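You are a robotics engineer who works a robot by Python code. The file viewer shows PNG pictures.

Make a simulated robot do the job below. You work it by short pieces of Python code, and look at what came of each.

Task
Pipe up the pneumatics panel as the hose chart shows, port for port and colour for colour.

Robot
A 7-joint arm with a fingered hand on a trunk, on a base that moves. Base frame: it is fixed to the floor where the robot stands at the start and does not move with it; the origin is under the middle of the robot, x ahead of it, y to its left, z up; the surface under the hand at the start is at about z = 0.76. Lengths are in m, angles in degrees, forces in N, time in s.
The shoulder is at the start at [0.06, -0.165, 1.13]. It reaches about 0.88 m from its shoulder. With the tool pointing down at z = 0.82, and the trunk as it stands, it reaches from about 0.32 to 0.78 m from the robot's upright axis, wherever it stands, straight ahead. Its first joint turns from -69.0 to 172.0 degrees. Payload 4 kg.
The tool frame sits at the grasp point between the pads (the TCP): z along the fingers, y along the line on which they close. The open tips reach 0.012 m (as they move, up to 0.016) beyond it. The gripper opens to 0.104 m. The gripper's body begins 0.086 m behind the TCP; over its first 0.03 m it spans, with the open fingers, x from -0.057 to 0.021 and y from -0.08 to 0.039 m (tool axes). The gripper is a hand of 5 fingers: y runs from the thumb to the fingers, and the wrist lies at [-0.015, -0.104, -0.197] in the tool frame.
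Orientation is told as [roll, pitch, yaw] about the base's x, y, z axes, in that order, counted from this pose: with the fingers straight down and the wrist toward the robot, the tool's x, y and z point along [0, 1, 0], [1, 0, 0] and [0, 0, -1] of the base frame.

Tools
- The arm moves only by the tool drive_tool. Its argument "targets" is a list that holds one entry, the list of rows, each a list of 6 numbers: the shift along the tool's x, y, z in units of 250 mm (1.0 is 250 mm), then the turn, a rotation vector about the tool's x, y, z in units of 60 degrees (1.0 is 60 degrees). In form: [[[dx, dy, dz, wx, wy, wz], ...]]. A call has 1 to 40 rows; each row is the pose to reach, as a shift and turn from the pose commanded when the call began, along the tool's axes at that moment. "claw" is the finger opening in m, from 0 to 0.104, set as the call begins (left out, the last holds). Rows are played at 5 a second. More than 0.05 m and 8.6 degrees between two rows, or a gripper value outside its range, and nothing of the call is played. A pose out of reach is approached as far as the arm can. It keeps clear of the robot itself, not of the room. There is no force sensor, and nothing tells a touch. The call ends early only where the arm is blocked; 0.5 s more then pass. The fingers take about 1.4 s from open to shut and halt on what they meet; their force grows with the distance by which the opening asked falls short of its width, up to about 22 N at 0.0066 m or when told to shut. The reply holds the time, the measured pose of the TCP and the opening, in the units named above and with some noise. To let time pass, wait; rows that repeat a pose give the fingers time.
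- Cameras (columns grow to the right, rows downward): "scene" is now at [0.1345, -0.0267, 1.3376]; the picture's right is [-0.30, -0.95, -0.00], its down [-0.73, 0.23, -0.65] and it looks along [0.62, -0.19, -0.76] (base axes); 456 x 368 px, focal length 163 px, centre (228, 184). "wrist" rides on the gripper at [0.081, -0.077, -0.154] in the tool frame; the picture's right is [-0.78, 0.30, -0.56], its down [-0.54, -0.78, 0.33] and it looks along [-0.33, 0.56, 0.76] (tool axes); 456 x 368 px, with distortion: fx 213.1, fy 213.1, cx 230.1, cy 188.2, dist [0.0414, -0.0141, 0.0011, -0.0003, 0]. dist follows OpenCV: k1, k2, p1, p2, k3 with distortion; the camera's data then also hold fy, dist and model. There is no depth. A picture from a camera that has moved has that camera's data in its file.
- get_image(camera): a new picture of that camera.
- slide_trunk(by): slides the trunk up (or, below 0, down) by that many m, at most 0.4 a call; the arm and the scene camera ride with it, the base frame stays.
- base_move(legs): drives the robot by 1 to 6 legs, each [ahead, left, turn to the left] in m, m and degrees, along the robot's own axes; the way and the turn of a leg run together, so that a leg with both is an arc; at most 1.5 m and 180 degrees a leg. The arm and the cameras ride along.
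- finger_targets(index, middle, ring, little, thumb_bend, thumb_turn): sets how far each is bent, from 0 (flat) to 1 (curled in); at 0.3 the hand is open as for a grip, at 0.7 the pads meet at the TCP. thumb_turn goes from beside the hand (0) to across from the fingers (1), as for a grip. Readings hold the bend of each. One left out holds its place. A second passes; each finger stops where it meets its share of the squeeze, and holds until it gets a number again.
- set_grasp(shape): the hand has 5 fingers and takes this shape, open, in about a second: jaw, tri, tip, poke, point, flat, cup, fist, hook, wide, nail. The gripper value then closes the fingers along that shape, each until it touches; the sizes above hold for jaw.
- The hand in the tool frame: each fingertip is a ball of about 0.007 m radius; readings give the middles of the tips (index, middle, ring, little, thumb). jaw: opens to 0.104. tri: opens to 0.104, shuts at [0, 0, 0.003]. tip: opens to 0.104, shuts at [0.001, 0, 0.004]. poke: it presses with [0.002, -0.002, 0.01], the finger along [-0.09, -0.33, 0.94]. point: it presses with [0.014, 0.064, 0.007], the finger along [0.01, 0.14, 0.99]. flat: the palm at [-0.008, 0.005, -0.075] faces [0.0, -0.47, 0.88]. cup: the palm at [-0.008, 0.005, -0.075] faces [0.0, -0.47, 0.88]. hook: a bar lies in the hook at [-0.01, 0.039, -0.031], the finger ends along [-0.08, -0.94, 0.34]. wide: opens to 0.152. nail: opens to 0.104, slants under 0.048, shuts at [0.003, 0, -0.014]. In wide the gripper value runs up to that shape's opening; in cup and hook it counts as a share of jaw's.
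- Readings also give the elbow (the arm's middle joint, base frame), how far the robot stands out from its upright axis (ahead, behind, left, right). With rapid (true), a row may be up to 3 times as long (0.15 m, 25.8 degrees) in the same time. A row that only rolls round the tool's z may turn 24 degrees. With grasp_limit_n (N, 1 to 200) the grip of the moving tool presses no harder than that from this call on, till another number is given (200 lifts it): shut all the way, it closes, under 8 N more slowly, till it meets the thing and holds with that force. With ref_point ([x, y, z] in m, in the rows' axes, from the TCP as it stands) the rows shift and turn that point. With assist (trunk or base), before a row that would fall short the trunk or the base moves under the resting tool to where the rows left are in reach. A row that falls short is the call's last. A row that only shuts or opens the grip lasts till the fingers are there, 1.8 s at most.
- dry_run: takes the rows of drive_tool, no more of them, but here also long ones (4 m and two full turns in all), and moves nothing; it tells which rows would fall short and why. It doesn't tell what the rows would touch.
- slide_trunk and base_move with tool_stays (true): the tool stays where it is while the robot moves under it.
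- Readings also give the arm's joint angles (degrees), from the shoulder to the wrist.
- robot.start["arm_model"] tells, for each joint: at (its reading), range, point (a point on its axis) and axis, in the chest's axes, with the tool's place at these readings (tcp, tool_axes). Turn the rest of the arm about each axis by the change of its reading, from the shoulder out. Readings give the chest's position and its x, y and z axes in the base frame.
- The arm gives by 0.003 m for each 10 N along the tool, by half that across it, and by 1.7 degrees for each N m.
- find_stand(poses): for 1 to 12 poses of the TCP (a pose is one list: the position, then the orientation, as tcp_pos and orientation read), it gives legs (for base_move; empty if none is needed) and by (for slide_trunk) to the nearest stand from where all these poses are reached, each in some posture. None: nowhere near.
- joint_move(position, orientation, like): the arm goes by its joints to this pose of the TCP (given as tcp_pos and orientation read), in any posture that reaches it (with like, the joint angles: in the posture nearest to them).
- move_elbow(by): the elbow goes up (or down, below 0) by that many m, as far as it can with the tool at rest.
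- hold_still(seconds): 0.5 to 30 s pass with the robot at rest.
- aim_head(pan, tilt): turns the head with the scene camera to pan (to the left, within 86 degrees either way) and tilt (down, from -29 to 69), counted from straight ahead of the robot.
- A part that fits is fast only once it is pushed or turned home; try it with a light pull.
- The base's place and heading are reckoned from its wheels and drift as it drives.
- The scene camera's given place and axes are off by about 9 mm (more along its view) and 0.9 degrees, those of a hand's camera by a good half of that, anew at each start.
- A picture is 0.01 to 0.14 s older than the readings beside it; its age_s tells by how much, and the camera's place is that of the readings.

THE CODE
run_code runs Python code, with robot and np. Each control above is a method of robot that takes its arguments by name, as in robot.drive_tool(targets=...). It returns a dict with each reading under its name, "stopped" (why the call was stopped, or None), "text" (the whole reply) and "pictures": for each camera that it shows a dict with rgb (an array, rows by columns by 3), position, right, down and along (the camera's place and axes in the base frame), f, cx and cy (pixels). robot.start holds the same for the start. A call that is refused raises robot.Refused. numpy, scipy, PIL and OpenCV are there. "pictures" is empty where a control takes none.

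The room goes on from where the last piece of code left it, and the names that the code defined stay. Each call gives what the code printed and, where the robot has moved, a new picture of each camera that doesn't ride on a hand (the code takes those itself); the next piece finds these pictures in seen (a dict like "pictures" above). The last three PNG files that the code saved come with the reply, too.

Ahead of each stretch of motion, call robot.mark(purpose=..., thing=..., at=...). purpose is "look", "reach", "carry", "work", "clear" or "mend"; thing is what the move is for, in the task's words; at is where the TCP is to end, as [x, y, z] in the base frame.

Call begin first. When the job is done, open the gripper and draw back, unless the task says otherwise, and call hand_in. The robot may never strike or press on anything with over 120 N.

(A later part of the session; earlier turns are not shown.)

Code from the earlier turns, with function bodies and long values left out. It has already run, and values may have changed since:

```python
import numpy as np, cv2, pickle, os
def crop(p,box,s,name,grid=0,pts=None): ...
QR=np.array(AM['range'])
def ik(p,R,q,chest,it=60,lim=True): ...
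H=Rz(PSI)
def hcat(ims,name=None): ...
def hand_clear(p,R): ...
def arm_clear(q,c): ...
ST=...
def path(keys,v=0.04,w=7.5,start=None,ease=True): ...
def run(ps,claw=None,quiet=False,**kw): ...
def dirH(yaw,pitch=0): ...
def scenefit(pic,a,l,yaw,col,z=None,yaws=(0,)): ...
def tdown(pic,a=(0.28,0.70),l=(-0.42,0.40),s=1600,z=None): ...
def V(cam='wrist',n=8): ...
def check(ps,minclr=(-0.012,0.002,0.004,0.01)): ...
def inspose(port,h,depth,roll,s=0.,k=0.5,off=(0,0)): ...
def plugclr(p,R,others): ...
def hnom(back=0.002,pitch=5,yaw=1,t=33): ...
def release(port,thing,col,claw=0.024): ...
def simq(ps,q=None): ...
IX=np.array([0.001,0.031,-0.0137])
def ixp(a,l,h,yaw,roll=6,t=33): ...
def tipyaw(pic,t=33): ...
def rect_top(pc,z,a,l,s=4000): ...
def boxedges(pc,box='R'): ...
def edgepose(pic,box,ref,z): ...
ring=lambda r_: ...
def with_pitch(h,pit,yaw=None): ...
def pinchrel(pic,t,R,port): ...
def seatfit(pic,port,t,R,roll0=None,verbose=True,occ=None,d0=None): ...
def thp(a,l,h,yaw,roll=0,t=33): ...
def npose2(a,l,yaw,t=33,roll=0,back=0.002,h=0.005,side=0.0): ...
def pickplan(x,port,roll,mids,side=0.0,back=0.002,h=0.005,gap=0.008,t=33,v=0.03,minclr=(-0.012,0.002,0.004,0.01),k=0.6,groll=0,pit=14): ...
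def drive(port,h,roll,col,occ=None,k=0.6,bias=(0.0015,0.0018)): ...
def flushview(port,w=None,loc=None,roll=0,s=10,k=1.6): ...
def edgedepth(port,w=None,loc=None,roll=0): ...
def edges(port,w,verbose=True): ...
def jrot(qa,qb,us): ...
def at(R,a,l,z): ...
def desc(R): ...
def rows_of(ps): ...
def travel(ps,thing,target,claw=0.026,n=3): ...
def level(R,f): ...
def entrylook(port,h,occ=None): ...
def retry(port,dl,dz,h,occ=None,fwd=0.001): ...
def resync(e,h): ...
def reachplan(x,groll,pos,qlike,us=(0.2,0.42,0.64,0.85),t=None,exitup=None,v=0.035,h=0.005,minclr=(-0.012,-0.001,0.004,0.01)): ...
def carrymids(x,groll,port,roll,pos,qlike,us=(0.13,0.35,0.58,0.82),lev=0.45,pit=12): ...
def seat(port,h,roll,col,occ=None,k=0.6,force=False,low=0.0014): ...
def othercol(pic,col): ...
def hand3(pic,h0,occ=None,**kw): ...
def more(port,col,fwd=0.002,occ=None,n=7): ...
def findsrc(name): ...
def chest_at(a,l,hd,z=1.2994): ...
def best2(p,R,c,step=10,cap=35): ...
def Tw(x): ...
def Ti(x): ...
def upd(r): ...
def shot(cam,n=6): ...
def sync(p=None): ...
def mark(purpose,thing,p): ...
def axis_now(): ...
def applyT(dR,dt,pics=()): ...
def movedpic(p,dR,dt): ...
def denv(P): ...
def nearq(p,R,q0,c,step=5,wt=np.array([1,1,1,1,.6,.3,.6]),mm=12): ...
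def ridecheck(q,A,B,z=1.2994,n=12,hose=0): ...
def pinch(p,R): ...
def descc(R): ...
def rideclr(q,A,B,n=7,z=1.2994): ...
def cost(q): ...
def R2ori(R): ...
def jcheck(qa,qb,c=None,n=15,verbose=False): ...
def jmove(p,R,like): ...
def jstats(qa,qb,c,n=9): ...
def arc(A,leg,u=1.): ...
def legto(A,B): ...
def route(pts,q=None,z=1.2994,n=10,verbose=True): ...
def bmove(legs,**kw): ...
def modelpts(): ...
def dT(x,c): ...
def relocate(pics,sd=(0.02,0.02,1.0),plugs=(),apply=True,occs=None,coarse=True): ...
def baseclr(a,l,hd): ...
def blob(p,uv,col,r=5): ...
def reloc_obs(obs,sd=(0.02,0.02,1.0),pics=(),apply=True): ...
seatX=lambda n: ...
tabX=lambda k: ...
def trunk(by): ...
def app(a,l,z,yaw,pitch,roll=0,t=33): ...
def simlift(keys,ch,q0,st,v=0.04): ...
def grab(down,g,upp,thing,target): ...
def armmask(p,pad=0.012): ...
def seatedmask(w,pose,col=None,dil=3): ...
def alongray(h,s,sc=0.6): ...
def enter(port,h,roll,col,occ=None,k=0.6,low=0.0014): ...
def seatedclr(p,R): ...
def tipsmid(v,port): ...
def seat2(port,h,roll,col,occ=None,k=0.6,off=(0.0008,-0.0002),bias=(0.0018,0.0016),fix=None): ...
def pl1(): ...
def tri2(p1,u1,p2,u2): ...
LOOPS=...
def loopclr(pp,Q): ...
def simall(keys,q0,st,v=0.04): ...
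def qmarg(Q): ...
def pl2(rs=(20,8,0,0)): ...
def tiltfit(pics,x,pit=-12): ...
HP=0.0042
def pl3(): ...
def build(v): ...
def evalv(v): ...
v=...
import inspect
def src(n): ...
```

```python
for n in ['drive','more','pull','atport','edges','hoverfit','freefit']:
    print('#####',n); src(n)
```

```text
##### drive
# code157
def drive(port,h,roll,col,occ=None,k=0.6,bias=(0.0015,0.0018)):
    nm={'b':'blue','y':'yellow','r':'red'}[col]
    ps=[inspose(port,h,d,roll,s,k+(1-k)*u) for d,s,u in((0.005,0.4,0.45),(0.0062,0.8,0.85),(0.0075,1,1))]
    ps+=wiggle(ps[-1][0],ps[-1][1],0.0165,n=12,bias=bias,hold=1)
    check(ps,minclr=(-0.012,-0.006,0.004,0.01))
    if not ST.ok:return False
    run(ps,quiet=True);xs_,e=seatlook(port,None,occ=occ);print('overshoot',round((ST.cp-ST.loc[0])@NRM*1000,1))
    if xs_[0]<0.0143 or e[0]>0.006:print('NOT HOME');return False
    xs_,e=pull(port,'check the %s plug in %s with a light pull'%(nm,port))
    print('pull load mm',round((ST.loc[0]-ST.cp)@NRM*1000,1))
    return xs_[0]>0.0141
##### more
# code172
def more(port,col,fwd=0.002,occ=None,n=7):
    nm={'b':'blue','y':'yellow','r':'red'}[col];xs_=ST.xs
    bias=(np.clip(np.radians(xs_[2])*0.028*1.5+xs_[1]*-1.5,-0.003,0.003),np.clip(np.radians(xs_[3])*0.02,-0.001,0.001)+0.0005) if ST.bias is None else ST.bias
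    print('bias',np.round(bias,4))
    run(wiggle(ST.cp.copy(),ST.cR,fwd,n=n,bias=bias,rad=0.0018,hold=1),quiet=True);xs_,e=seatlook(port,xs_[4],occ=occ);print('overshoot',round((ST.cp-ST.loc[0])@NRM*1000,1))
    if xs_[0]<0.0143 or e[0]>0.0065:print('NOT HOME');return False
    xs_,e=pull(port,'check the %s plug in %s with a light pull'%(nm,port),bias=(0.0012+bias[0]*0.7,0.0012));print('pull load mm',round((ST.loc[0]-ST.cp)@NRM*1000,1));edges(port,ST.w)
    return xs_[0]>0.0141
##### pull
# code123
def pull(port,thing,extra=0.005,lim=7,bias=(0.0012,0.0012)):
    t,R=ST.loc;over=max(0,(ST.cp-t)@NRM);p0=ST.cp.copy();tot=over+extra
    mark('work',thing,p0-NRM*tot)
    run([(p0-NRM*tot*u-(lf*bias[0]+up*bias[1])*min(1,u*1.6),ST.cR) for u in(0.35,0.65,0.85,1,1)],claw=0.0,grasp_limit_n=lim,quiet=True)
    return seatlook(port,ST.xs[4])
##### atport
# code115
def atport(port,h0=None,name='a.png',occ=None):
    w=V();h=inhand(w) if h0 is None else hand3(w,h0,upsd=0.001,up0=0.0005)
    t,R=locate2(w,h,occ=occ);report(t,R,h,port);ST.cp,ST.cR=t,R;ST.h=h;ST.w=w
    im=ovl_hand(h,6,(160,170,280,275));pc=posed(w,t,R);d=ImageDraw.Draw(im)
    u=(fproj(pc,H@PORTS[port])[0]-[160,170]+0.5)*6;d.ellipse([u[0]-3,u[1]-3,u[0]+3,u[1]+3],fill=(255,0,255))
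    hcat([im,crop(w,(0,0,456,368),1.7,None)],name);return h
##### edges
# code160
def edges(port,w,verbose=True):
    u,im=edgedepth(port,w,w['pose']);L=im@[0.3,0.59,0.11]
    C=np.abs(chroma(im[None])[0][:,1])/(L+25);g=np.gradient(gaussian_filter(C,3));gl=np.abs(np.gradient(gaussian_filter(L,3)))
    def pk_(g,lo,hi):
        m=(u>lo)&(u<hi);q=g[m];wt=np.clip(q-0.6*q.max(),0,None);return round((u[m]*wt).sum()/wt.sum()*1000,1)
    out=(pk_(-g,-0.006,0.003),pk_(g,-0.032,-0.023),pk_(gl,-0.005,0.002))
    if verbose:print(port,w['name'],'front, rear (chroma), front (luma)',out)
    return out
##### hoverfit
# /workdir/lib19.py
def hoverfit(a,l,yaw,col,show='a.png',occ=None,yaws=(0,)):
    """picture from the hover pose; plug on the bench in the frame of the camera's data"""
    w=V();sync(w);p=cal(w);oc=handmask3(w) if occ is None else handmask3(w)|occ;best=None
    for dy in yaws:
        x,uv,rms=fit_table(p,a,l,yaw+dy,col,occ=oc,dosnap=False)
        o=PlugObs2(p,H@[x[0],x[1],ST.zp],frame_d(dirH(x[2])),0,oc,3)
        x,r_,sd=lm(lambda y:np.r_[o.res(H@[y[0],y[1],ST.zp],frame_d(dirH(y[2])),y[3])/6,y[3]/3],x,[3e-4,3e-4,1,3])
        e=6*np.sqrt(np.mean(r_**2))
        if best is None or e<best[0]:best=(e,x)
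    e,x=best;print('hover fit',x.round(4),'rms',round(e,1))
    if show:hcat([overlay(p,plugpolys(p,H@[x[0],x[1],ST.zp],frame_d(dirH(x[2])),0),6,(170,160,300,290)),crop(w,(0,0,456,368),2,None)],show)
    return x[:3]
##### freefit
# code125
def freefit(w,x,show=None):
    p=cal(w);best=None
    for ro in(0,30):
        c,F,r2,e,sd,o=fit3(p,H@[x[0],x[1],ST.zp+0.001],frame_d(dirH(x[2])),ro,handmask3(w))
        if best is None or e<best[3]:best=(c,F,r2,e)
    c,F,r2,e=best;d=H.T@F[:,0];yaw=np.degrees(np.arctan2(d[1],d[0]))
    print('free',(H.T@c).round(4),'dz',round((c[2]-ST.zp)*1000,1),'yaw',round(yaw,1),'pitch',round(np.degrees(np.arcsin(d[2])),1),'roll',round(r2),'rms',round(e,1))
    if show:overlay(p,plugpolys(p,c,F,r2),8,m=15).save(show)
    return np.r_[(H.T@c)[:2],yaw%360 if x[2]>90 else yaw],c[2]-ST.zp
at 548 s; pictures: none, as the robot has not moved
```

```python
s=V('scene');w=V()
hcat([crop(s,(0,0,456,368),2,None),crop(w,(0,0,456,368),2,None)],'a.png')
tdown(s,a=(0.25,0.86),l=(-0.42,0.42),s=1400).save('b.png')
for n in ['inspose','hnom','inhand','hand_clear','arm_clear','simq','report','tipsmid','seatedmask','relocate','bmove','route','legto','baseclr','chest_at','trunk','best2','nearq','jmove','jcheck']:
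    print('#####',n); src(n)
```

```text
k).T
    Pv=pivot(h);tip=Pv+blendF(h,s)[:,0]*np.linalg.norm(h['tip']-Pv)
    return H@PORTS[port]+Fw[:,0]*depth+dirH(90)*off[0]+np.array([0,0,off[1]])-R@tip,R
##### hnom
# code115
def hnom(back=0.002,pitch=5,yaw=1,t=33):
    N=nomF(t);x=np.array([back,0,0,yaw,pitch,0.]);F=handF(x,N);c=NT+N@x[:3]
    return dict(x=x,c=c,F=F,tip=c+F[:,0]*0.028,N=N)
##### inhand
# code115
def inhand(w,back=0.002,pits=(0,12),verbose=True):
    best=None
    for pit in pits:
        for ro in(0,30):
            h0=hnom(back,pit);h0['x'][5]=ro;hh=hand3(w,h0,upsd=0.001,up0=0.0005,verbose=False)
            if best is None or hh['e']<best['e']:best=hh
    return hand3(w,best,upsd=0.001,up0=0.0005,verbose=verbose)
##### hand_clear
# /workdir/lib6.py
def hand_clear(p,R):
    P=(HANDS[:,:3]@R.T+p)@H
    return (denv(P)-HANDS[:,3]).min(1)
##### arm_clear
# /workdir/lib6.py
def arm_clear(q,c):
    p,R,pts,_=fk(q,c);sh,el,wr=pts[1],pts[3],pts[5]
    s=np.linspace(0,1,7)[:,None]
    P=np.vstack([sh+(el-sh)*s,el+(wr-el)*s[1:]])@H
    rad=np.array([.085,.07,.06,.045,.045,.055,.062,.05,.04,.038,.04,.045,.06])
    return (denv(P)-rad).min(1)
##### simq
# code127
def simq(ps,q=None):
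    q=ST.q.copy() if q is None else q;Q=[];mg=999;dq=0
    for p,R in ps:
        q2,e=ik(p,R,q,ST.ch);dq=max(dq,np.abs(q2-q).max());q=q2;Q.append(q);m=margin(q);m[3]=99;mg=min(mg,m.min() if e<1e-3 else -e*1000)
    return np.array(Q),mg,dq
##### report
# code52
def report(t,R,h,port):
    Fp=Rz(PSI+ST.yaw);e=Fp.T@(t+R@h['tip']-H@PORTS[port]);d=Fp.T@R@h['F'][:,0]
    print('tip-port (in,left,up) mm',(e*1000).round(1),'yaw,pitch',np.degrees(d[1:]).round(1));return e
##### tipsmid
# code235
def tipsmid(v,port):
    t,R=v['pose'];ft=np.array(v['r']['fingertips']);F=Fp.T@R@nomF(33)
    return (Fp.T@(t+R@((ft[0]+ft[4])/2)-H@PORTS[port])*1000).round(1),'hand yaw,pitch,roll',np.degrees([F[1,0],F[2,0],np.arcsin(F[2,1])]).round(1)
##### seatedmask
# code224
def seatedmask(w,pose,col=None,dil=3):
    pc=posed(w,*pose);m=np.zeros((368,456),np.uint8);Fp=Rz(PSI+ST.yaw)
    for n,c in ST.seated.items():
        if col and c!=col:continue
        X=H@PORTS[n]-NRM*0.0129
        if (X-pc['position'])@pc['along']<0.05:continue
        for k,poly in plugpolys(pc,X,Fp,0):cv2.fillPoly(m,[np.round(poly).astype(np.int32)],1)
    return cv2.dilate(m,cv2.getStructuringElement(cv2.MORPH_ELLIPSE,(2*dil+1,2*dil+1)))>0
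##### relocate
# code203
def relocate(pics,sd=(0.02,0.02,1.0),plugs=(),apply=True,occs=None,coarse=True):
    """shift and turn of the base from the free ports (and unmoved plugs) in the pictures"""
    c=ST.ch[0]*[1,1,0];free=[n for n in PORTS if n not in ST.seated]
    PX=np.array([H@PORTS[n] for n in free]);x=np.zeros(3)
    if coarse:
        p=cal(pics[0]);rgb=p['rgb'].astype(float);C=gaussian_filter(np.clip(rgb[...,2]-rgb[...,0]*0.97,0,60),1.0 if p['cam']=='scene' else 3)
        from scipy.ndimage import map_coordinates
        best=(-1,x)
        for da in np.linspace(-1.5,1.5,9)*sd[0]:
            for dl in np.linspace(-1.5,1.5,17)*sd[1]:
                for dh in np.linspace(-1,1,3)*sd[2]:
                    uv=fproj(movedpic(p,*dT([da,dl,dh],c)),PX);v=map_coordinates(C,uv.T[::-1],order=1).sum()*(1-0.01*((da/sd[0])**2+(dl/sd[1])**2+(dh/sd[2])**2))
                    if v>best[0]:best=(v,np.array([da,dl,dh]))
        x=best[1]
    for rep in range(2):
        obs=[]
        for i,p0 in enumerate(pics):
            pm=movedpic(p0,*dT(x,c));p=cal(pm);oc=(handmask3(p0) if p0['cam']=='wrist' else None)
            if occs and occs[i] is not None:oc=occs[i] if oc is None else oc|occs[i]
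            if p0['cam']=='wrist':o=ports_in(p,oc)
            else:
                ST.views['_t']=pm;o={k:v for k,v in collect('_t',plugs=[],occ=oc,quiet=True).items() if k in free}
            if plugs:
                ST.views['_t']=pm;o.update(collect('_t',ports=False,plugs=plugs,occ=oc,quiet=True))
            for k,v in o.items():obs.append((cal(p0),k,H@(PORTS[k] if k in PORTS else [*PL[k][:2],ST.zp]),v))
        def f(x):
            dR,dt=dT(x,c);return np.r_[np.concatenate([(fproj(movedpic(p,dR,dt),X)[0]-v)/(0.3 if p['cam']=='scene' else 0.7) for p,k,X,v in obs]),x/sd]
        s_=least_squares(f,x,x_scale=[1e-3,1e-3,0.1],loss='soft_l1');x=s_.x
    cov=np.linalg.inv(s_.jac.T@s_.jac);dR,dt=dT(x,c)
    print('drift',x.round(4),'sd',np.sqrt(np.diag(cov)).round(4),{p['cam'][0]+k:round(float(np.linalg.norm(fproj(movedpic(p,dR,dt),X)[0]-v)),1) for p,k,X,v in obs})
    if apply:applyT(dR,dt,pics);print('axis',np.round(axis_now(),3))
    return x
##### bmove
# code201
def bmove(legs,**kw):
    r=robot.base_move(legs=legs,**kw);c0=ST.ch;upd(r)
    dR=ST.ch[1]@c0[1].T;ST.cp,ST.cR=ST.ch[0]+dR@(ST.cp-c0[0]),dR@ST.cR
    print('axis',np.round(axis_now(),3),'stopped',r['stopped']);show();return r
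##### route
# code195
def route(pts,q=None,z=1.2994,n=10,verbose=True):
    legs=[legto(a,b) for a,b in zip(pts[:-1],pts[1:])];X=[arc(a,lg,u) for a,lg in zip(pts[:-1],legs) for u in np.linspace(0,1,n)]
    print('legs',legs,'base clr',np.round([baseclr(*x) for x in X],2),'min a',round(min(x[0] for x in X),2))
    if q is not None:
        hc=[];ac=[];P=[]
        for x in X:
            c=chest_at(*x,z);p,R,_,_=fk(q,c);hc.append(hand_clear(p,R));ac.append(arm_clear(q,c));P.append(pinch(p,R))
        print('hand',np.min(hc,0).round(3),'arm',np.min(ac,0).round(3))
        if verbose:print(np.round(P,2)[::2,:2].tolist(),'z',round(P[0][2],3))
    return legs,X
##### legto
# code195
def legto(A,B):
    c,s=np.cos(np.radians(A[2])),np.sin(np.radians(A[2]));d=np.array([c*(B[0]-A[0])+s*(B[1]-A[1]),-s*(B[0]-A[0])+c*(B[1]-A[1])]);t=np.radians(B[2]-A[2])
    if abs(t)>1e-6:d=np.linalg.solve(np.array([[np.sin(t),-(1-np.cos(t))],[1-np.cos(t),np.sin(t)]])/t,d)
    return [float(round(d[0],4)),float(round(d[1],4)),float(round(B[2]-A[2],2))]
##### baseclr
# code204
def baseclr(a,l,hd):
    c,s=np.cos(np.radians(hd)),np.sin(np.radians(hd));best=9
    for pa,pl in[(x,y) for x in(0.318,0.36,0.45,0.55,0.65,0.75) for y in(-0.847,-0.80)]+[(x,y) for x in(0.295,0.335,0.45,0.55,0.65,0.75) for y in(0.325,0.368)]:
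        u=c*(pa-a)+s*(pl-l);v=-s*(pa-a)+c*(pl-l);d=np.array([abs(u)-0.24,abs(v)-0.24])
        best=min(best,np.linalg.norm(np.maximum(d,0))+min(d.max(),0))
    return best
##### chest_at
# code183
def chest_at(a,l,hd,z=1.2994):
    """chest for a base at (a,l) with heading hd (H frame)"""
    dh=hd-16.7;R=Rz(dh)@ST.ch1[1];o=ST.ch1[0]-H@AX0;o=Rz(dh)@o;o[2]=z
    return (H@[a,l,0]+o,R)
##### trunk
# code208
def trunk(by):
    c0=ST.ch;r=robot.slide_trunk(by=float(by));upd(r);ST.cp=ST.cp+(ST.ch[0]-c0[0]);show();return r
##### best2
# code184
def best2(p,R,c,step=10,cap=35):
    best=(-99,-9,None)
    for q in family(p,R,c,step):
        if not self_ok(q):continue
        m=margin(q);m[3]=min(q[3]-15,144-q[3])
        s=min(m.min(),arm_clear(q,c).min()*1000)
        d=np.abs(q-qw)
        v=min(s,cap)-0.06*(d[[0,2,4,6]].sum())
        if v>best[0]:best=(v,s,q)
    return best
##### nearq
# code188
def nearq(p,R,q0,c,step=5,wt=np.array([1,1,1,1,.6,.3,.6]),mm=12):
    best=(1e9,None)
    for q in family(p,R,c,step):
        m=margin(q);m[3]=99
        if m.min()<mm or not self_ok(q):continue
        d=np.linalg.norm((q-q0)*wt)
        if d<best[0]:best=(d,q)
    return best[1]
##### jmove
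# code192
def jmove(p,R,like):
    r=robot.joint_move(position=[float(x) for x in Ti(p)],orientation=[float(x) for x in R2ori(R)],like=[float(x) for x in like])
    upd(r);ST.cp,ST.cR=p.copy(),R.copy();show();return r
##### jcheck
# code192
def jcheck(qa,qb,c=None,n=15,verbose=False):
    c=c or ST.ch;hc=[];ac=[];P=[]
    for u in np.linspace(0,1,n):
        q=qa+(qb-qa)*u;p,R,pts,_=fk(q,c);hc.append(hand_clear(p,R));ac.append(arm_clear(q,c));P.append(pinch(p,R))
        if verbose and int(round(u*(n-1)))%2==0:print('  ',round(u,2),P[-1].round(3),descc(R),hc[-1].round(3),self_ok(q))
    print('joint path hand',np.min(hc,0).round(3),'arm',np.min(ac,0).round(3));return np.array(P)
at 548 s; pictures: a.png, b.png
```

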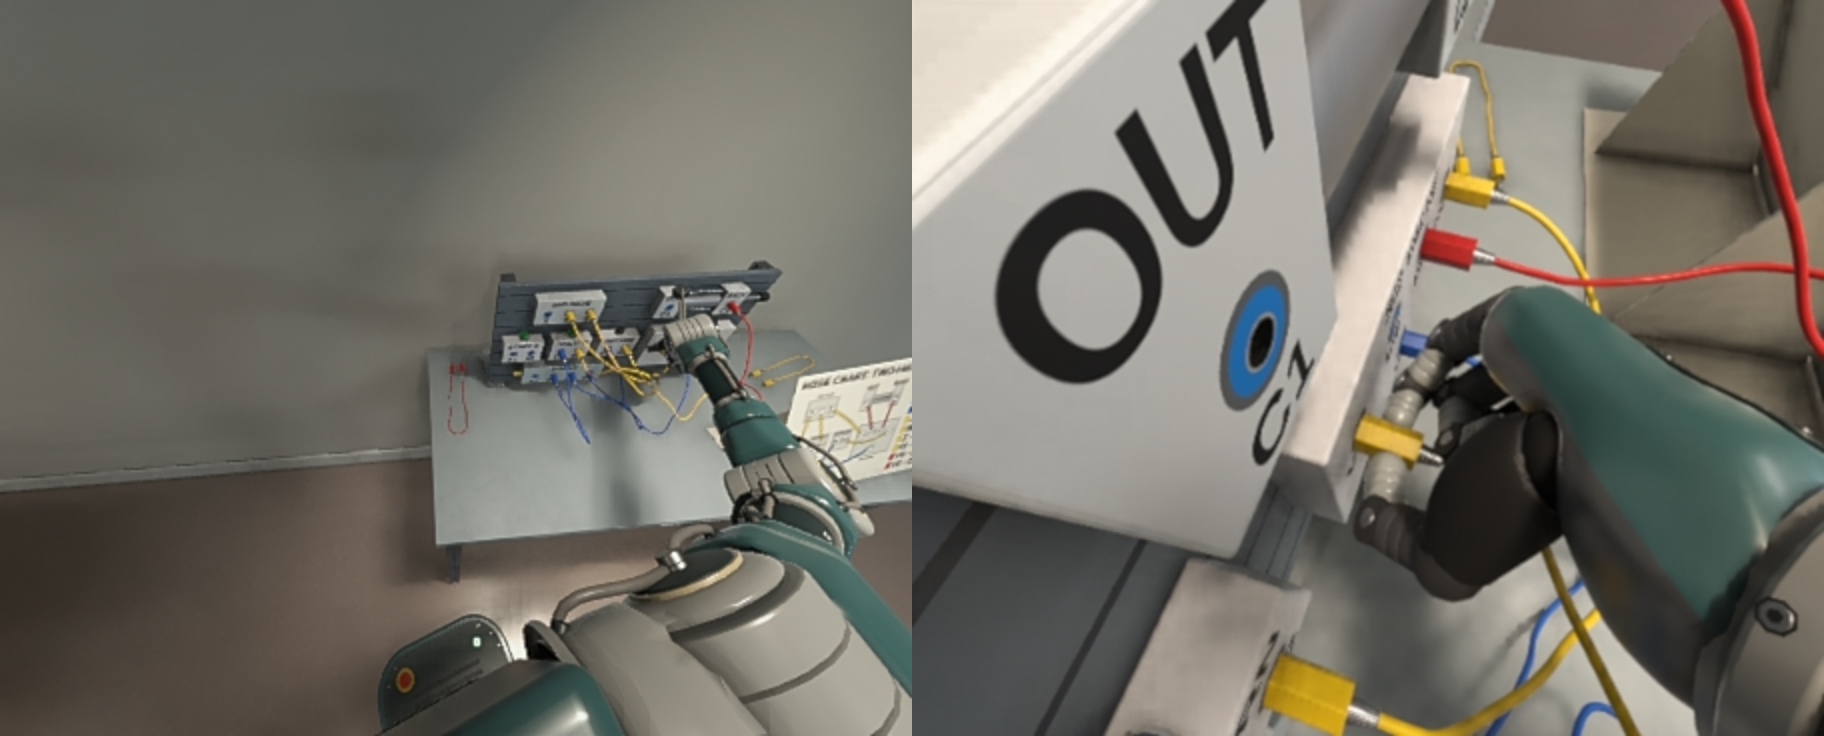

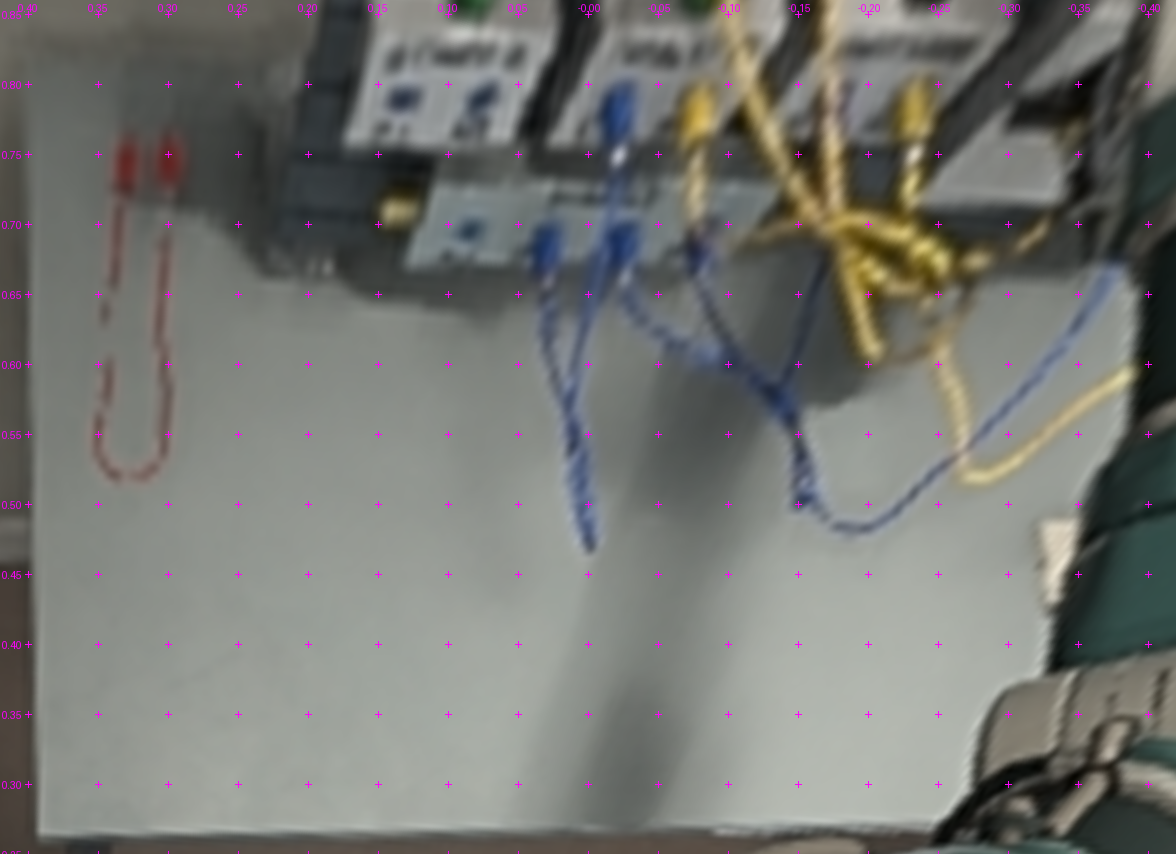

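```python
release('V14','yellow plug in V14','y',claw=0.026)
ps,pP=build(v)
check(ps,(-0.012,-0.001,0.004,0.01))
Q,mg,dq=simq(ps);print(qmarg(Q),dq,loopclr(ps,Q))
print([seatedclr(*p) for p in ps[:8]])
Q2,mg,dq=simq(pP,Q[-1].copy());print(qmarg(Q2),dq,loopclr(pP,Q2),len(pP))
print(Q[::3].round());print(Q2[::3].round())
print(np.min([hand_clear(*x) for x in pP],0),np.min([arm_clear(q,ST.ch) for q in Q2],0))
w=V();crop(w,(0,0,456,368),2,'a.png')
```

```text
rows 30 hand [0.029 0.003 0.101 0.22 ] [29  0  4  0] arm [0.141 0.077 0.177 0.279] [29  0  0  0] margin 11.0 q [  0.  24.  -8.  92.  26. -49.  51.] elbow [0.13 0.11 0.99]
21.46521382712433 13.680925266578027 {'Z': (0.01, 0)}
[{'V14': (0, 5.3)}, {'V14': (0, 11.3)}, {}, {}, {}, {}, {}, {}]
20.83113689046833 5.188978176077516 {} 26
[[  9.  59.   4.  60.  26. -55. 103.]
 [-14.  65.  22.  76.  38. -61. 104.]
 [-26.  63.  48.  82.  60. -68.  82.]
 [-29.  49.  54. 100.  48. -53.  78.]
 [-26.  36.  50. 110.  32. -32.  74.]
 [-12.  24.  35. 128.   4. -54.  75.]
 [ -1.  17.  13. 133. -14. -75.  75.]
 [ -4.  16.   9. 125.   5. -68.  73.]
 [ -1.  18.  -2. 108.  13. -58.  64.]
 [  0.  23.  -8.  92.  26. -49.  52.]]
[[ -2.  22.  -8.  89.  24. -44.  51.]
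 [-16.  14.  -4. 102.   9. -46.  61.]
 [-29.   5.  -0. 112.  -3. -43.  67.]
 [-40.   2.   6. 116.  -5. -37.  72.]
 [-44.   5.  14. 116.   0. -34.  75.]
 [-45.   7.  21. 113.   5. -33.  79.]
 [-44.   9.  29. 108.   9. -34.  83.]
 [-42.  12.  35. 102.  13. -35.  86.]
 [-39.  15.  41.  95.  14. -37.  89.]]
[-0.0006  0.1233  0.1642  0.284 ] [0.1107 0.1763 0.2739 0.3794]
at 550 s; pictures: scene, a.png
```

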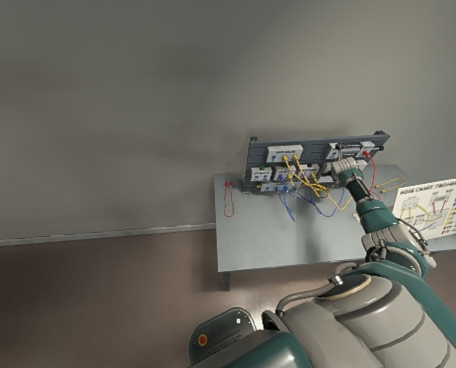

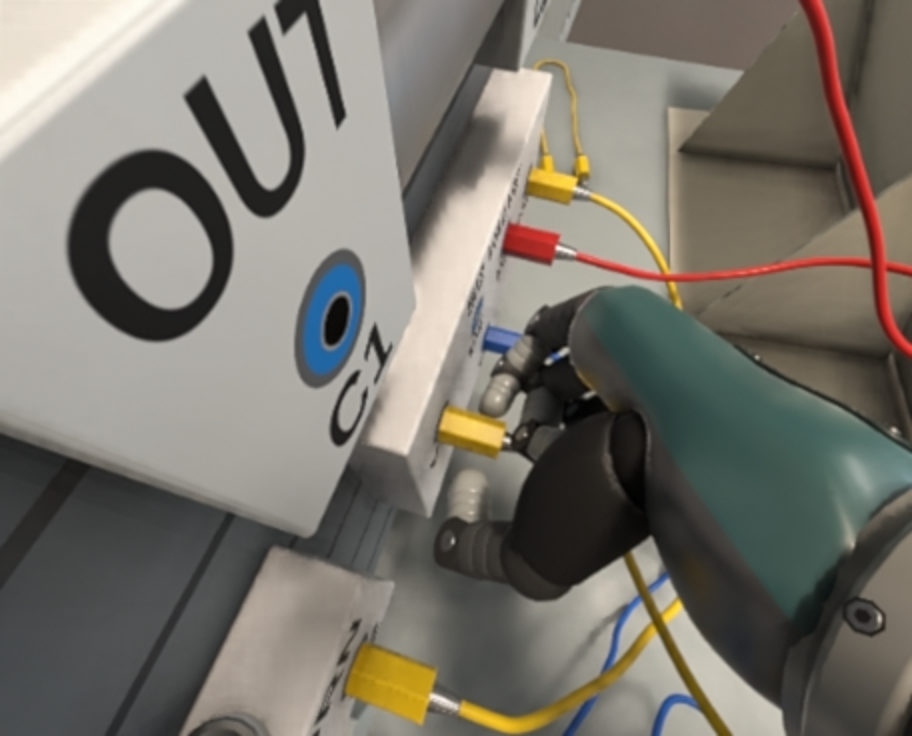

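```python
travel(ps,'red hose (its bend, to draw it to the front)',ixp(0.548,0.325,HP,v[12],10)[0],claw=0.048,n=4)
w=V();sync(w)
s=V('scene')
ft=np.array(w['r']['fingertips']);t,R=ST.cp,ST.cR
print('index',H.T@(t+R@ft[0]),'thumb',H.T@(t+R@ft[4]),IX,ft)
im=tdown(w,a=(0.45,0.80),l=(0.2,0.42),s=2400,z=0.7625)
hcat([im,crop(w,(0,0,456,368),2,None)],'a.png')
crop(s,(200,120,420,290),5,'b.png')
```

```text
t 556.8 tcpH [0.5134 0.3402 0.7882] err mm [-4.2  1.6  0.5] deg [ 0.32  0.54 -0.07] open 0.0487 q [ -1.  21.  -6.  93.  26. -50.  49.] elbowH [0.137 0.122 0.981] chest [0.0863, 0.3596, 1.2991] stopped None
   tips [0.0009, 0.0307, -0.0136] [0.0006, -0.0323, -0.014] arm clr [0.142 0.166 0.467 0.369]
index [0.5432 0.3267 0.7926] thumb [0.4827 0.34   0.8044] [ 0.001   0.031  -0.0137] [[ 0.0009  0.0307 -0.0136]
 [-0.0086 -0.004  -0.0469]
 [-0.0251 -0.0064 -0.0541]
 [-0.0363 -0.0081 -0.061 ]
 [ 0.0006 -0.0323 -0.014 ]]
at 557 s; pictures: scene, a.png, b.png
```

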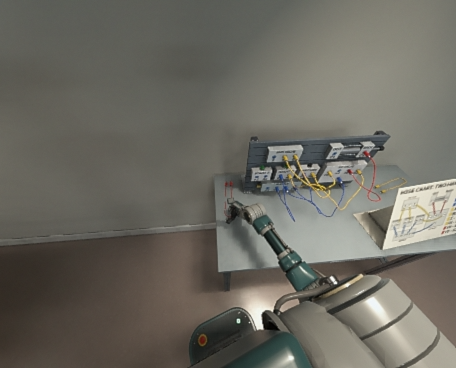

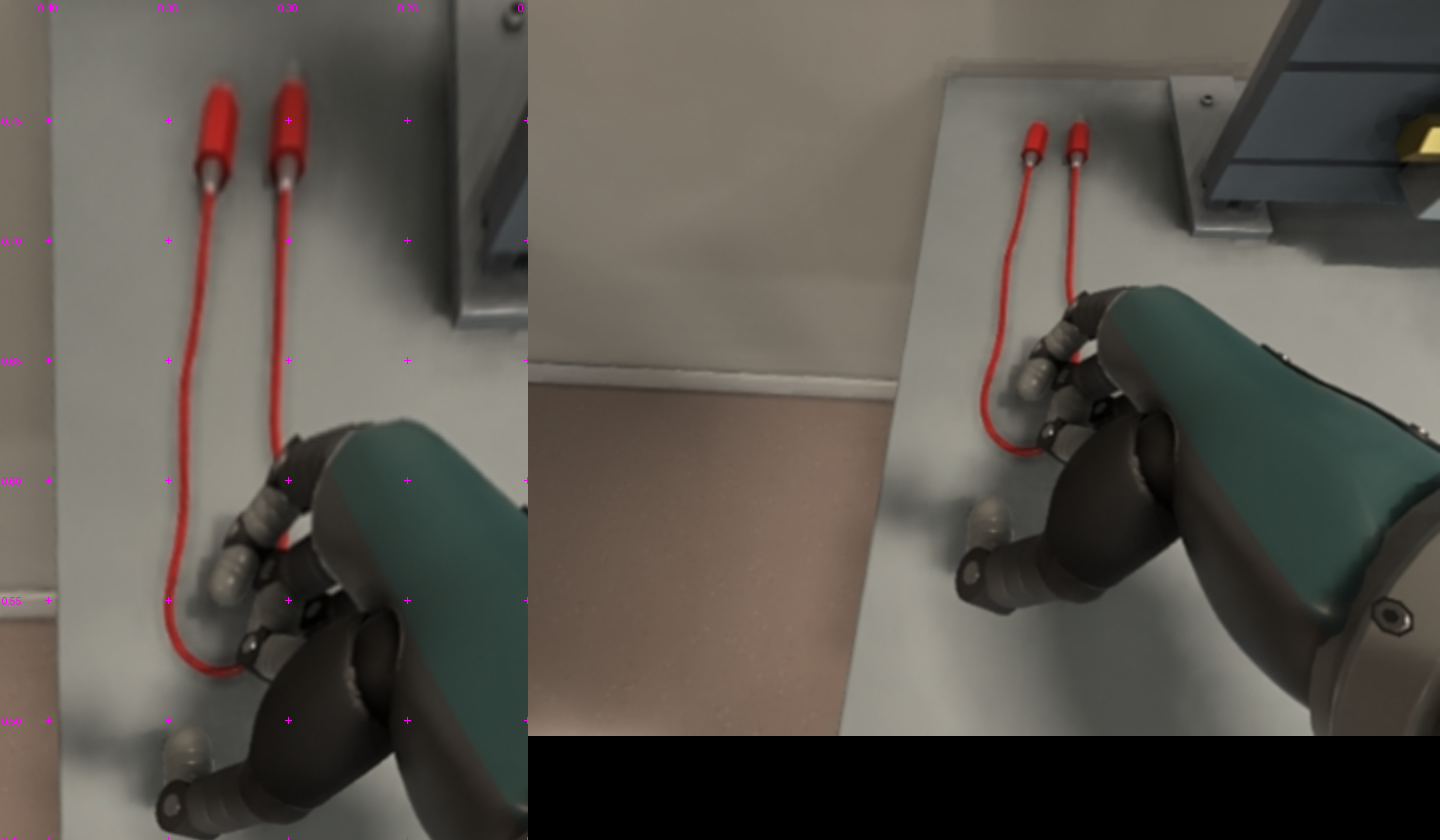

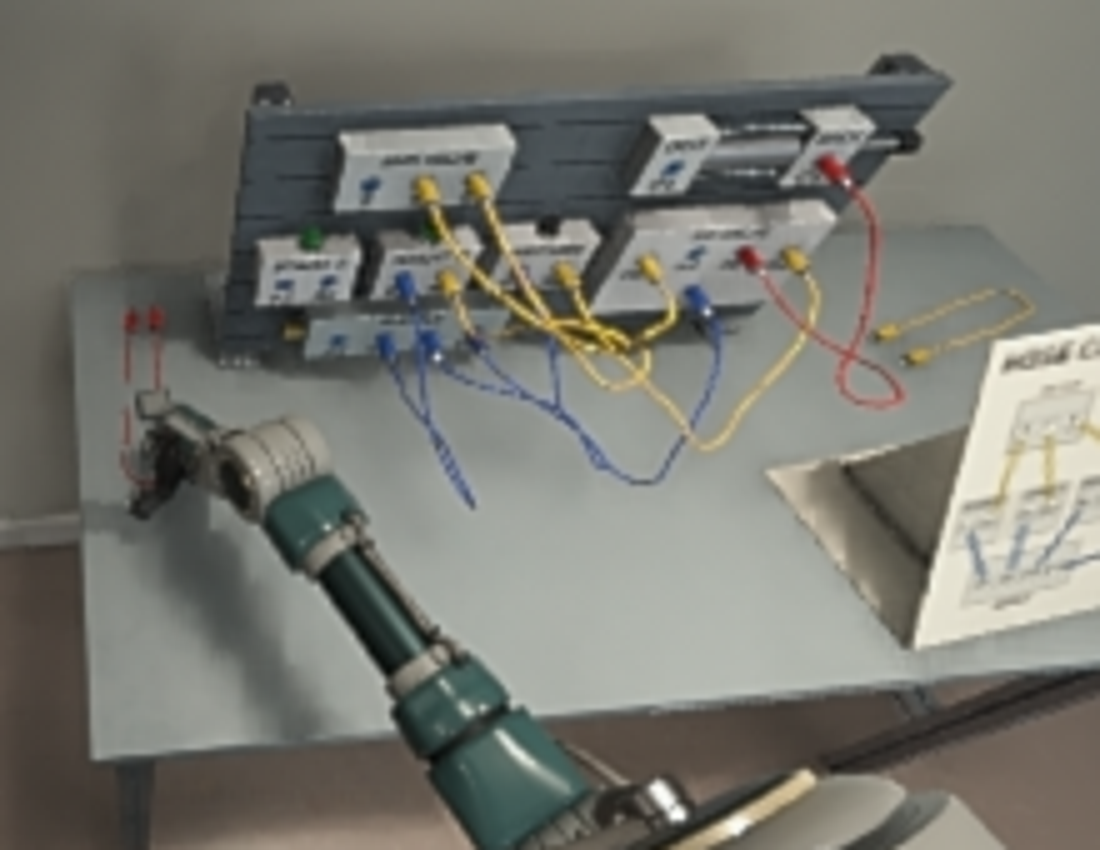

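```python
g0=ixp(0.546,0.325,HP,v[12],10)
dn=path([(g0[0]+[0,0,0.008],g0[1]),g0],v=0.012,ease=1)
kP=[ixp(0.44,0.32,HP,v[12]*0.67+v[13]*0.33,10),ixp(0.35,0.28,HP,v[12]*0.33+v[13]*0.67,10),ixp(0.32,0.17,HP,v[13],10),ixp(0.317,0.0,HP,(v[13]+v[14])/2,10),ixp(0.317,-0.155,HP,v[14],10)]
pP=path(kP,v=0.024,start=g0,ease=True)
check(dn+pP,(-0.012,0.002,0.004,0.01))
ixs=np.array([H.T@(p+R@IX) for p,R in pP]);print(ixs.round(3))
k=int(np.argmin(abs(ixs[:,1]-0.15)))+1;print(k)
if ST.ok:
    run(dn,quiet=True)
    mark('work','draw the red hose to the front of the panel',pP[-1][0])
    run(pP[:k])
    s=V('scene');w=V()
    hcat([tdown(s,a=(0.25,0.80),l=(-0.2,0.42),s=1400),crop(w,(0,0,456,368),2,None)],'a.png')
```

```text
rows 32 hand [-0.001  0.114  0.164  0.273] [26  3 31  2] arm [0.111 0.163 0.274 0.367] [ 4  3 31  3] margin 22.0 q [-36.  14.  43.  93.  16. -38.  86.] elbow [-0.08  0.08  1.03]
[[ 0.534  0.325  0.764]
 [ 0.51   0.324  0.764]
 [ 0.486  0.322  0.764]
 [ 0.461  0.321  0.764]
 [ 0.437  0.32   0.764]
 [ 0.413  0.315  0.764]
 [ 0.389  0.307  0.764]
 [ 0.367  0.295  0.764]
 [ 0.349  0.278  0.764]
 [ 0.338  0.256  0.764]
 [ 0.33   0.232  0.764]
 [ 0.325  0.208  0.764]
 [ 0.321  0.184  0.764]
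 [ 0.32   0.16   0.764]
 [ 0.319  0.136  0.764]
 [ 0.318  0.111  0.764]
 [ 0.318  0.087  0.764]
 [ 0.318  0.063  0.764]
 [ 0.317  0.039  0.764]
 [ 0.317  0.015  0.764]
 [ 0.317 -0.009  0.764]
 [ 0.317 -0.033  0.764]
 [ 0.317 -0.056  0.764]
 [ 0.317 -0.08   0.764]
 [ 0.317 -0.104  0.764]
 [ 0.317 -0.127  0.764]
 [ 0.317 -0.146  0.764]
 [ 0.317 -0.155  0.764]]
14
t 561.7 tcpH [0.3043 0.1852 0.7612] err mm [ 2.5 -2.9  3.3] deg [-0.16 -0.56  0.33] open 0.0479 q [-46.  14.   8. 116.  -8. -34.  92.] elbowH [-0.103  0.084  1.054] chest [0.0828, 0.36, 1.2992] stopped None
   tips [0.0009, 0.0307, -0.0136] [0.0006, -0.0323, -0.014] arm clr [0.141 0.388 0.479 0.622]
at 562 s; pictures: scene, a.png
```

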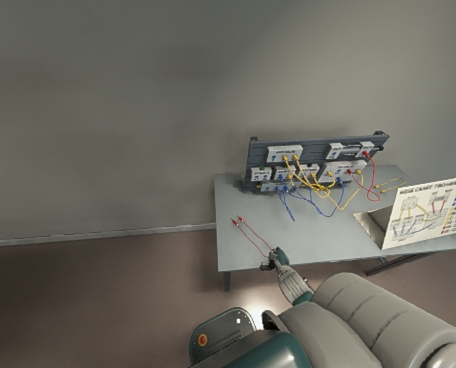

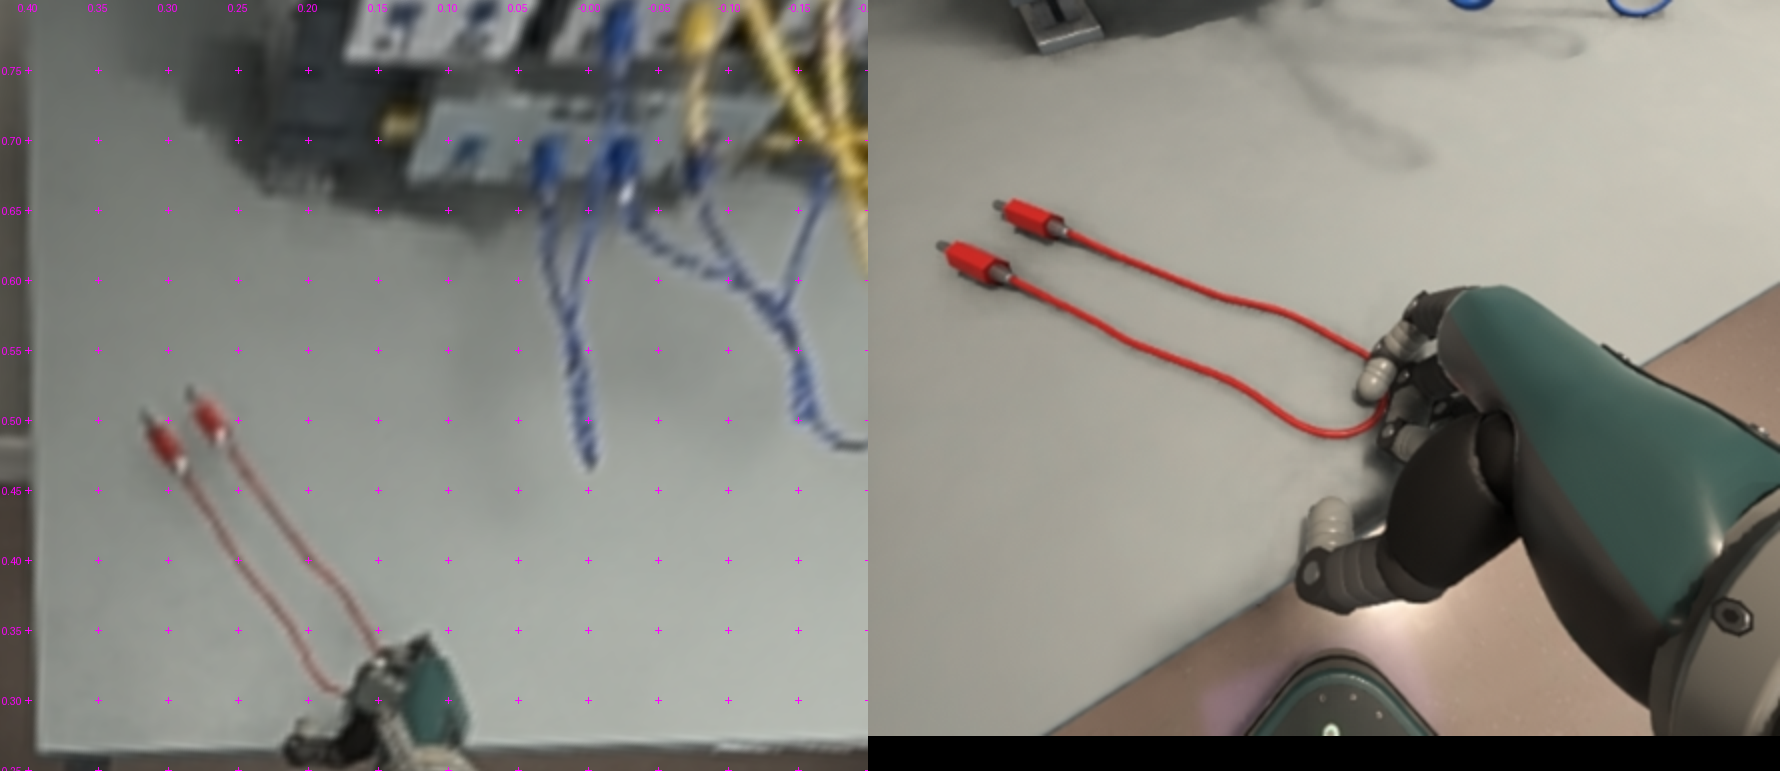

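```python
kP=[ixp(0.323,0.08,HP,35,10),ixp(0.323,-0.03,HP,21,10),ixp(0.32,-0.155,HP,v[14],10)]
print(descc(ST.cR))
pP2=path(kP,v=0.024,ease=True)
check(pP2,(-0.012,0.002,0.004,0.01))
if ST.ok:
    run(pP2)
    s=V('scene');w=V()
    hcat([tdown(s,a=(0.25,0.80),l=(-0.3,0.32),s=1400),crop(w,(0,0,456,368),2,None)],'a.png')
```

```text
[44.  0. 10.]
rows 15 hand [-0.001  0.273  0.164  0.512] [ 5  2 14  1] arm [0.124 0.346 0.272 0.589] [14 14 14 14] margin 19.0 q [-43.  24.  33.  93.  10. -36. 106.] elbow [-0.08  0.02  1.06]
t 565.2 tcpH [ 0.3283 -0.1237  0.7614] err mm [ 4.5 -1.8  3.5] deg [-0.45 -0.54  0.26] open 0.0486 q [-43.  24.  34.  93.  10. -36. 105.] elbowH [-0.061  0.034  1.067] chest [0.0846, 0.3582, 1.2999] stopped None
   tips [0.0009, 0.0307, -0.0136] [0.0006, -0.0323, -0.014] arm clr [0.125 0.344 0.269 0.586]
at 565 s; pictures: scene, a.png
```

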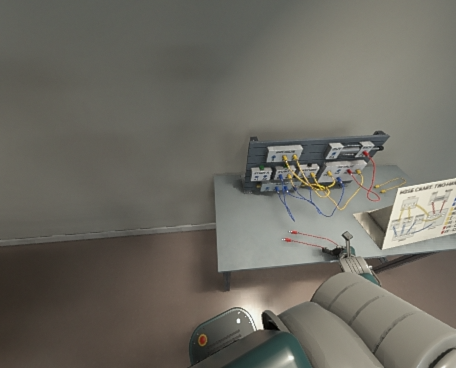

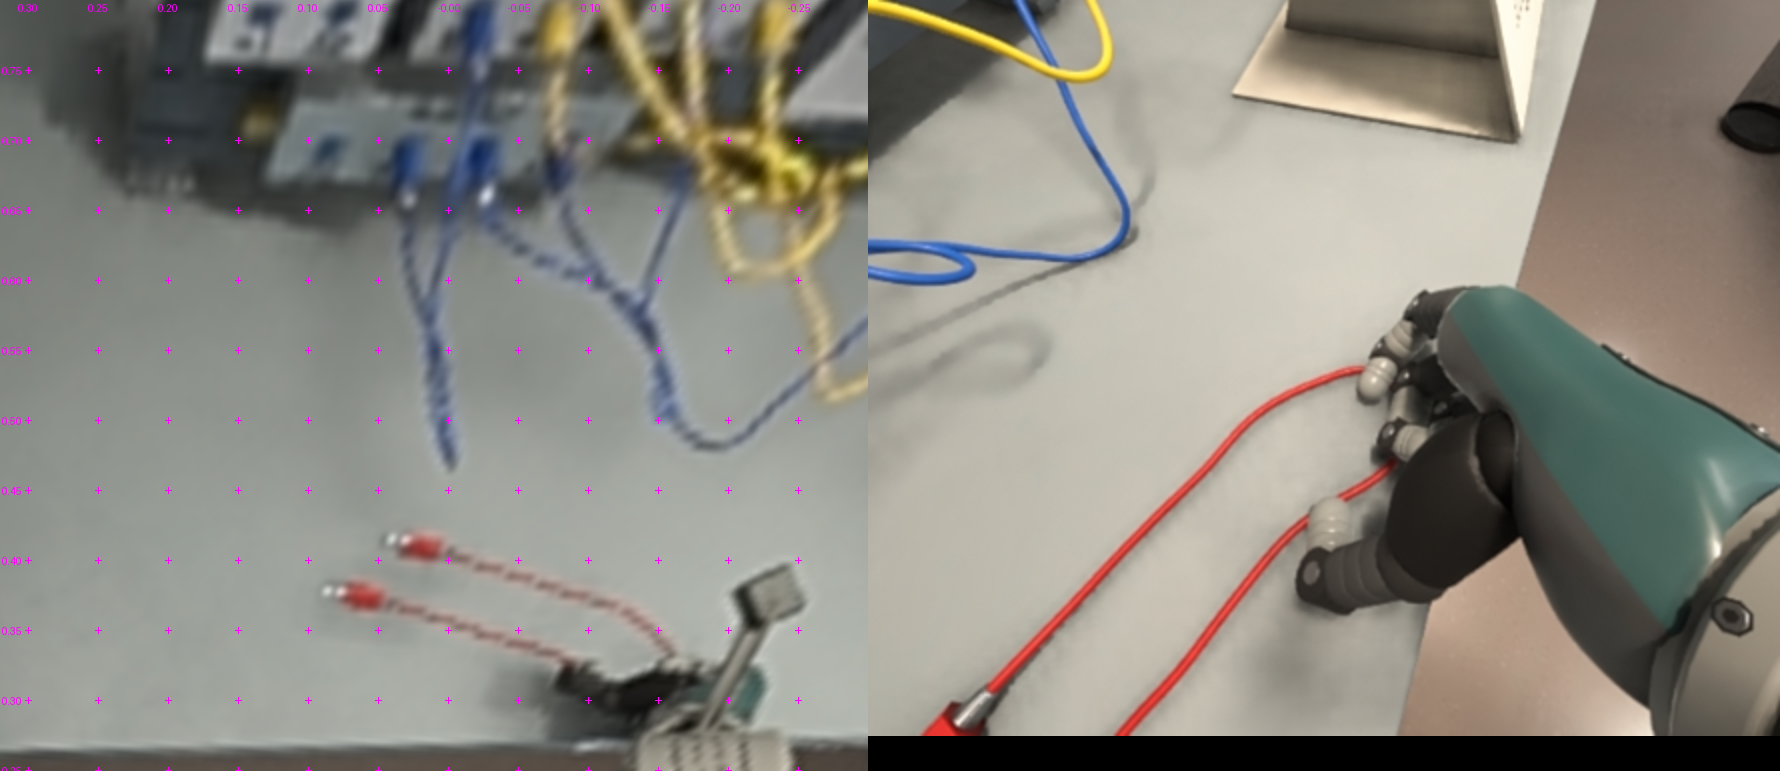

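```python
ST.col='r'
xa=scenefit(s,0.411,0.02,77,'r',yaws=(0,8,-8));xb=scenefit(s,0.375,0.062,75,'r',yaws=(0,8,-8))
print({k:np.round(vv,3).tolist() for k,vv in LOOPS.items()})
for x,o in((xa,xb),(xb,xa)):
    g=npose2(*x);q=nearq(*g,ST.q,ST.ch);print(q.round(),loopclr([g],[q]),plugclr(*g,[o]))
def hov(x,groll=0,t=33,h=0.005):
    g=npose2(*x,t,groll,h=h);return (g[0]+[0,0,0.024]+dirH(x[2]+90)*(0.004 if groll==0 else 0.001)-dirH(x[2])*0.001,g[1])
hv=hov(xa)
ks=[(ST.cp+[0,0,0.018]+dirH(85)*0.006,ST.cR),app(0.35,-0.085,0.815,28,0,7),app(0.395,-0.01,0.81,62,0,2),hv]
ps=path(ks,v=0.03,w=8,ease=2);check(ps);Q,mg,dq=simq(ps);print(qmarg(Q),dq,loopclr(ps,Q));print(Q[::2].round())
for roll in (8,12,16):
    e_=inspose('V4',hnom(0.003,10,1),-0.008,roll,0,0.6);print(roll,pinch(*e_).round(3),descc(e_[1]),seatedclr(*e_),seatedclr(*inspose('V4',hnom(0.003,10,1),0.0151,roll,1,1)))
```

```text
scene fit [ 0.4089  0.0194 81.2101] rms 3.1
scene fit [ 0.3741  0.0609 75.7425] rms 3.2
{'Y': [[0.6, 0.075, 1.05], [0.55, 0.05, 1.02], [0.52, 0.0, 0.97], [0.5, -0.06, 0.93], [0.55, 0.0, 0.92], [0.6, 0.019, 0.93]], 'B1': [[0.6, 0.063, 0.93], [0.52, 0.06, 0.91], [0.44, 0.04, 0.83], [0.52, 0.055, 0.82], [0.6, 0.061, 0.835]], 'R': [[0.6, -0.056, 0.93], [0.52, -0.06, 0.88], [0.46, -0.08, 0.8], [0.6, -0.1, 0.93], [0.52, -0.13, 0.88], [0.47, -0.21, 0.82], [0.53, -0.3, 0.88], [0.6, -0.34, 0.93]], 'C2': [[0.6, -0.3, 1.05], [0.53, -0.31, 1.02], [0.47, -0.3, 0.9], [0.53, -0.29, 0.9], [0.6, -0.29, 0.93]], 'Z': [[0.6, 0.028, 1.05], [0.54, 0.02, 1.02], [0.48, -0.02, 0.95], [0.47, -0.07, 0.92], [0.52, -0.13, 0.91], [0.6, -0.19, 0.93]]}
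[-36.  58.  -3.  77. -23.  17. 121.] {'B1': (0.041, 0), 'R': (0.032, 0)} [(22, np.float64(9.0))]
[-44.  55.  -1.  89.  16.   4.  84.] {'B1': (0.033, 0)} [(1, np.float64(-1.4))]
rows 14 hand [0.013 0.149 0.168 0.391] [ 0 13  0 13] arm [0.113 0.261 0.217 0.502] [13 13 13 13] margin 11.0 q [-41.  69.  -9.  82.  22.  15.  88.] elbow [ 0.09 -0.1   1.19]
10.734360608689968 8.172503101936764 {'B1': (0.035, 12), 'R': (0.038, 13)}
[[-45.  23.  35.  96.  11. -38. 106.]
 [-51.  30.  33. 100.  17. -33. 100.]
 [-55.  39.  28.  98.  22. -23.  94.]
 [-55.  48.  21.  96.  24. -12.  90.]
 [-54.  58.  12.  92.  25.  -1.  87.]
 [-46.  67.  -3.  84.  23.  12.  87.]
 [-41.  69.  -9.  82.  22.  15.  88.]]
8 [ 0.607 -0.242  0.933] [ 1. -4.  8.] {'V2': (7, 5.1), 'V14': (8, 9.6)} {'V2': (6, 4.9), 'V14': (8, 8.7)}
12 [ 0.607 -0.242  0.933] [ 1. -4. 12.] {'V2': (7, 1.8), 'V14': (8, 12.0)} {'V2': (7, 3.6), 'V14': (8, 11.3)}
16 [ 0.607 -0.242  0.933] [ 2. -4. 16.] {'V2': (7, -1.5), 'V14': (8, 14.6)} {'V2': (7, 0.1), 'V14': (8, 14.0)}
at 565 s; pictures: scene
```

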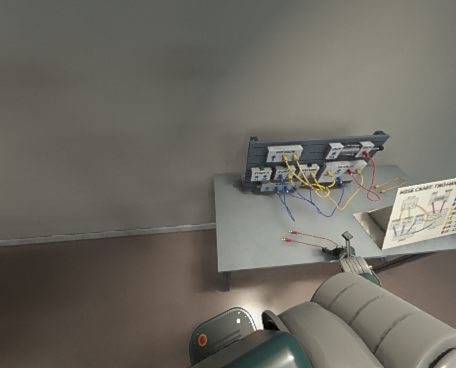

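```python
g=npose2(*xa);st=(g[0]+[0,0,0.014],g[1]);q0=ik(*st,Q[-1].copy(),ST.ch)[0]
endV4=inspose('V4',hnom(0.003,10,0),-0.008,10,0,0.6)
def buildc(u):
    return [app(0.395,0.0,0.83,u[0],u[1],u[2]),app(0.39,-0.075,0.93,u[3],u[4],u[5]),app(0.45,-0.17,0.995,u[6],u[7],u[8]),app(0.555,-0.235,0.975,u[9],u[10],u[11]),endV4]
for u in ([70,8,-5,45,15,-5,20,8,0,5,0,6],[68,6,-8,42,12,-12,18,8,-5,4,0,6],[66,4,-3,38,8,-4,14,4,2,3,-2,8]):
    pp,Q1,mg,dq=simall(buildc(u),q0,st,v=0.035);print(len(pp),round(qmarg(Q1)),round(dq),loopclr(pp,Q1),np.min([hand_clear(*x) for x in pp],0).round(3),np.min([arm_clear(q,ST.ch) for q in Q1],0).round(3));print(Q1[::3].round())
print(QR)
```

```text
19 0 23 {'B1': (0.039, 0), 'R': (0.039, 0), 'C2': (0.011, 18), 'Z': (0.015, 18)} [0.023 0.006 0.053 0.226] [0.107 0.083 0.125 0.286]
[[-43.  66.  -6.  82.  23.  16.  86.]
 [-62.  51.  24.  95.  31.  11.  82.]
 [-65.  40.  42. 105.  36.  -7.  85.]
 [-55.  43.  52. 104.  34. -36.  92.]
 [-41.  60.  41.  84.  36. -48. 101.]
 [  6.  70.  -7.  54.  45. -48. 100.]
 [ 15.  66. -10.  47.  43. -49.  95.]]
19 9 13 {'B1': (0.038, 0), 'R': (0.04, 0), 'C2': (0.011, 18), 'Z': (0.015, 18)} [0.023 0.006 0.054 0.226] [0.106 0.083 0.125 0.286]
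[[-43.  65.  -5.  82.  23.  15.  85.]
 [-57.  44.  25.  97.  27.   5.  75.]
 [-55.  29.  43. 108.  28. -13.  76.]
 [-44.  34.  52. 107.  25. -41.  84.]
 [-26.  50.  43.  86.  26. -55.  91.]
 [  7.  60.  12.  54.  32. -55.  90.]
 [ 15.  59.   8.  47.  31. -53.  87.]]
19 6 21 {'B1': (0.039, 0), 'R': (0.04, 0), 'C2': (0.011, 18), 'Z': (0.015, 18)} [0.023 0.006 0.055 0.226] [0.111 0.083 0.125 0.286]
[[-44.  66.  -5.  83.  23.  13.  86.]
 [-60.  47.  26. 100.  28.  -3.  81.]
 [-59.  35.  44. 111.  28. -24.  86.]
 [-51.  43.  52. 107.  30. -48.  95.]
 [-37.  61.  40.  84.  36. -55. 102.]
 [  6.  69.  -5.  53.  44. -50.  98.]
 [ 15.  66.  -8.  47.  42. -49.  94.]]
[[ -66.  170.]
 [ -23.  147.]
 [-147.  147.]
 [   2.  144.]
 [-164.  164.]
 [-115.  115.]
 [-172.  172.]]
at 565 s; pictures: none, as the robot has not moved
```

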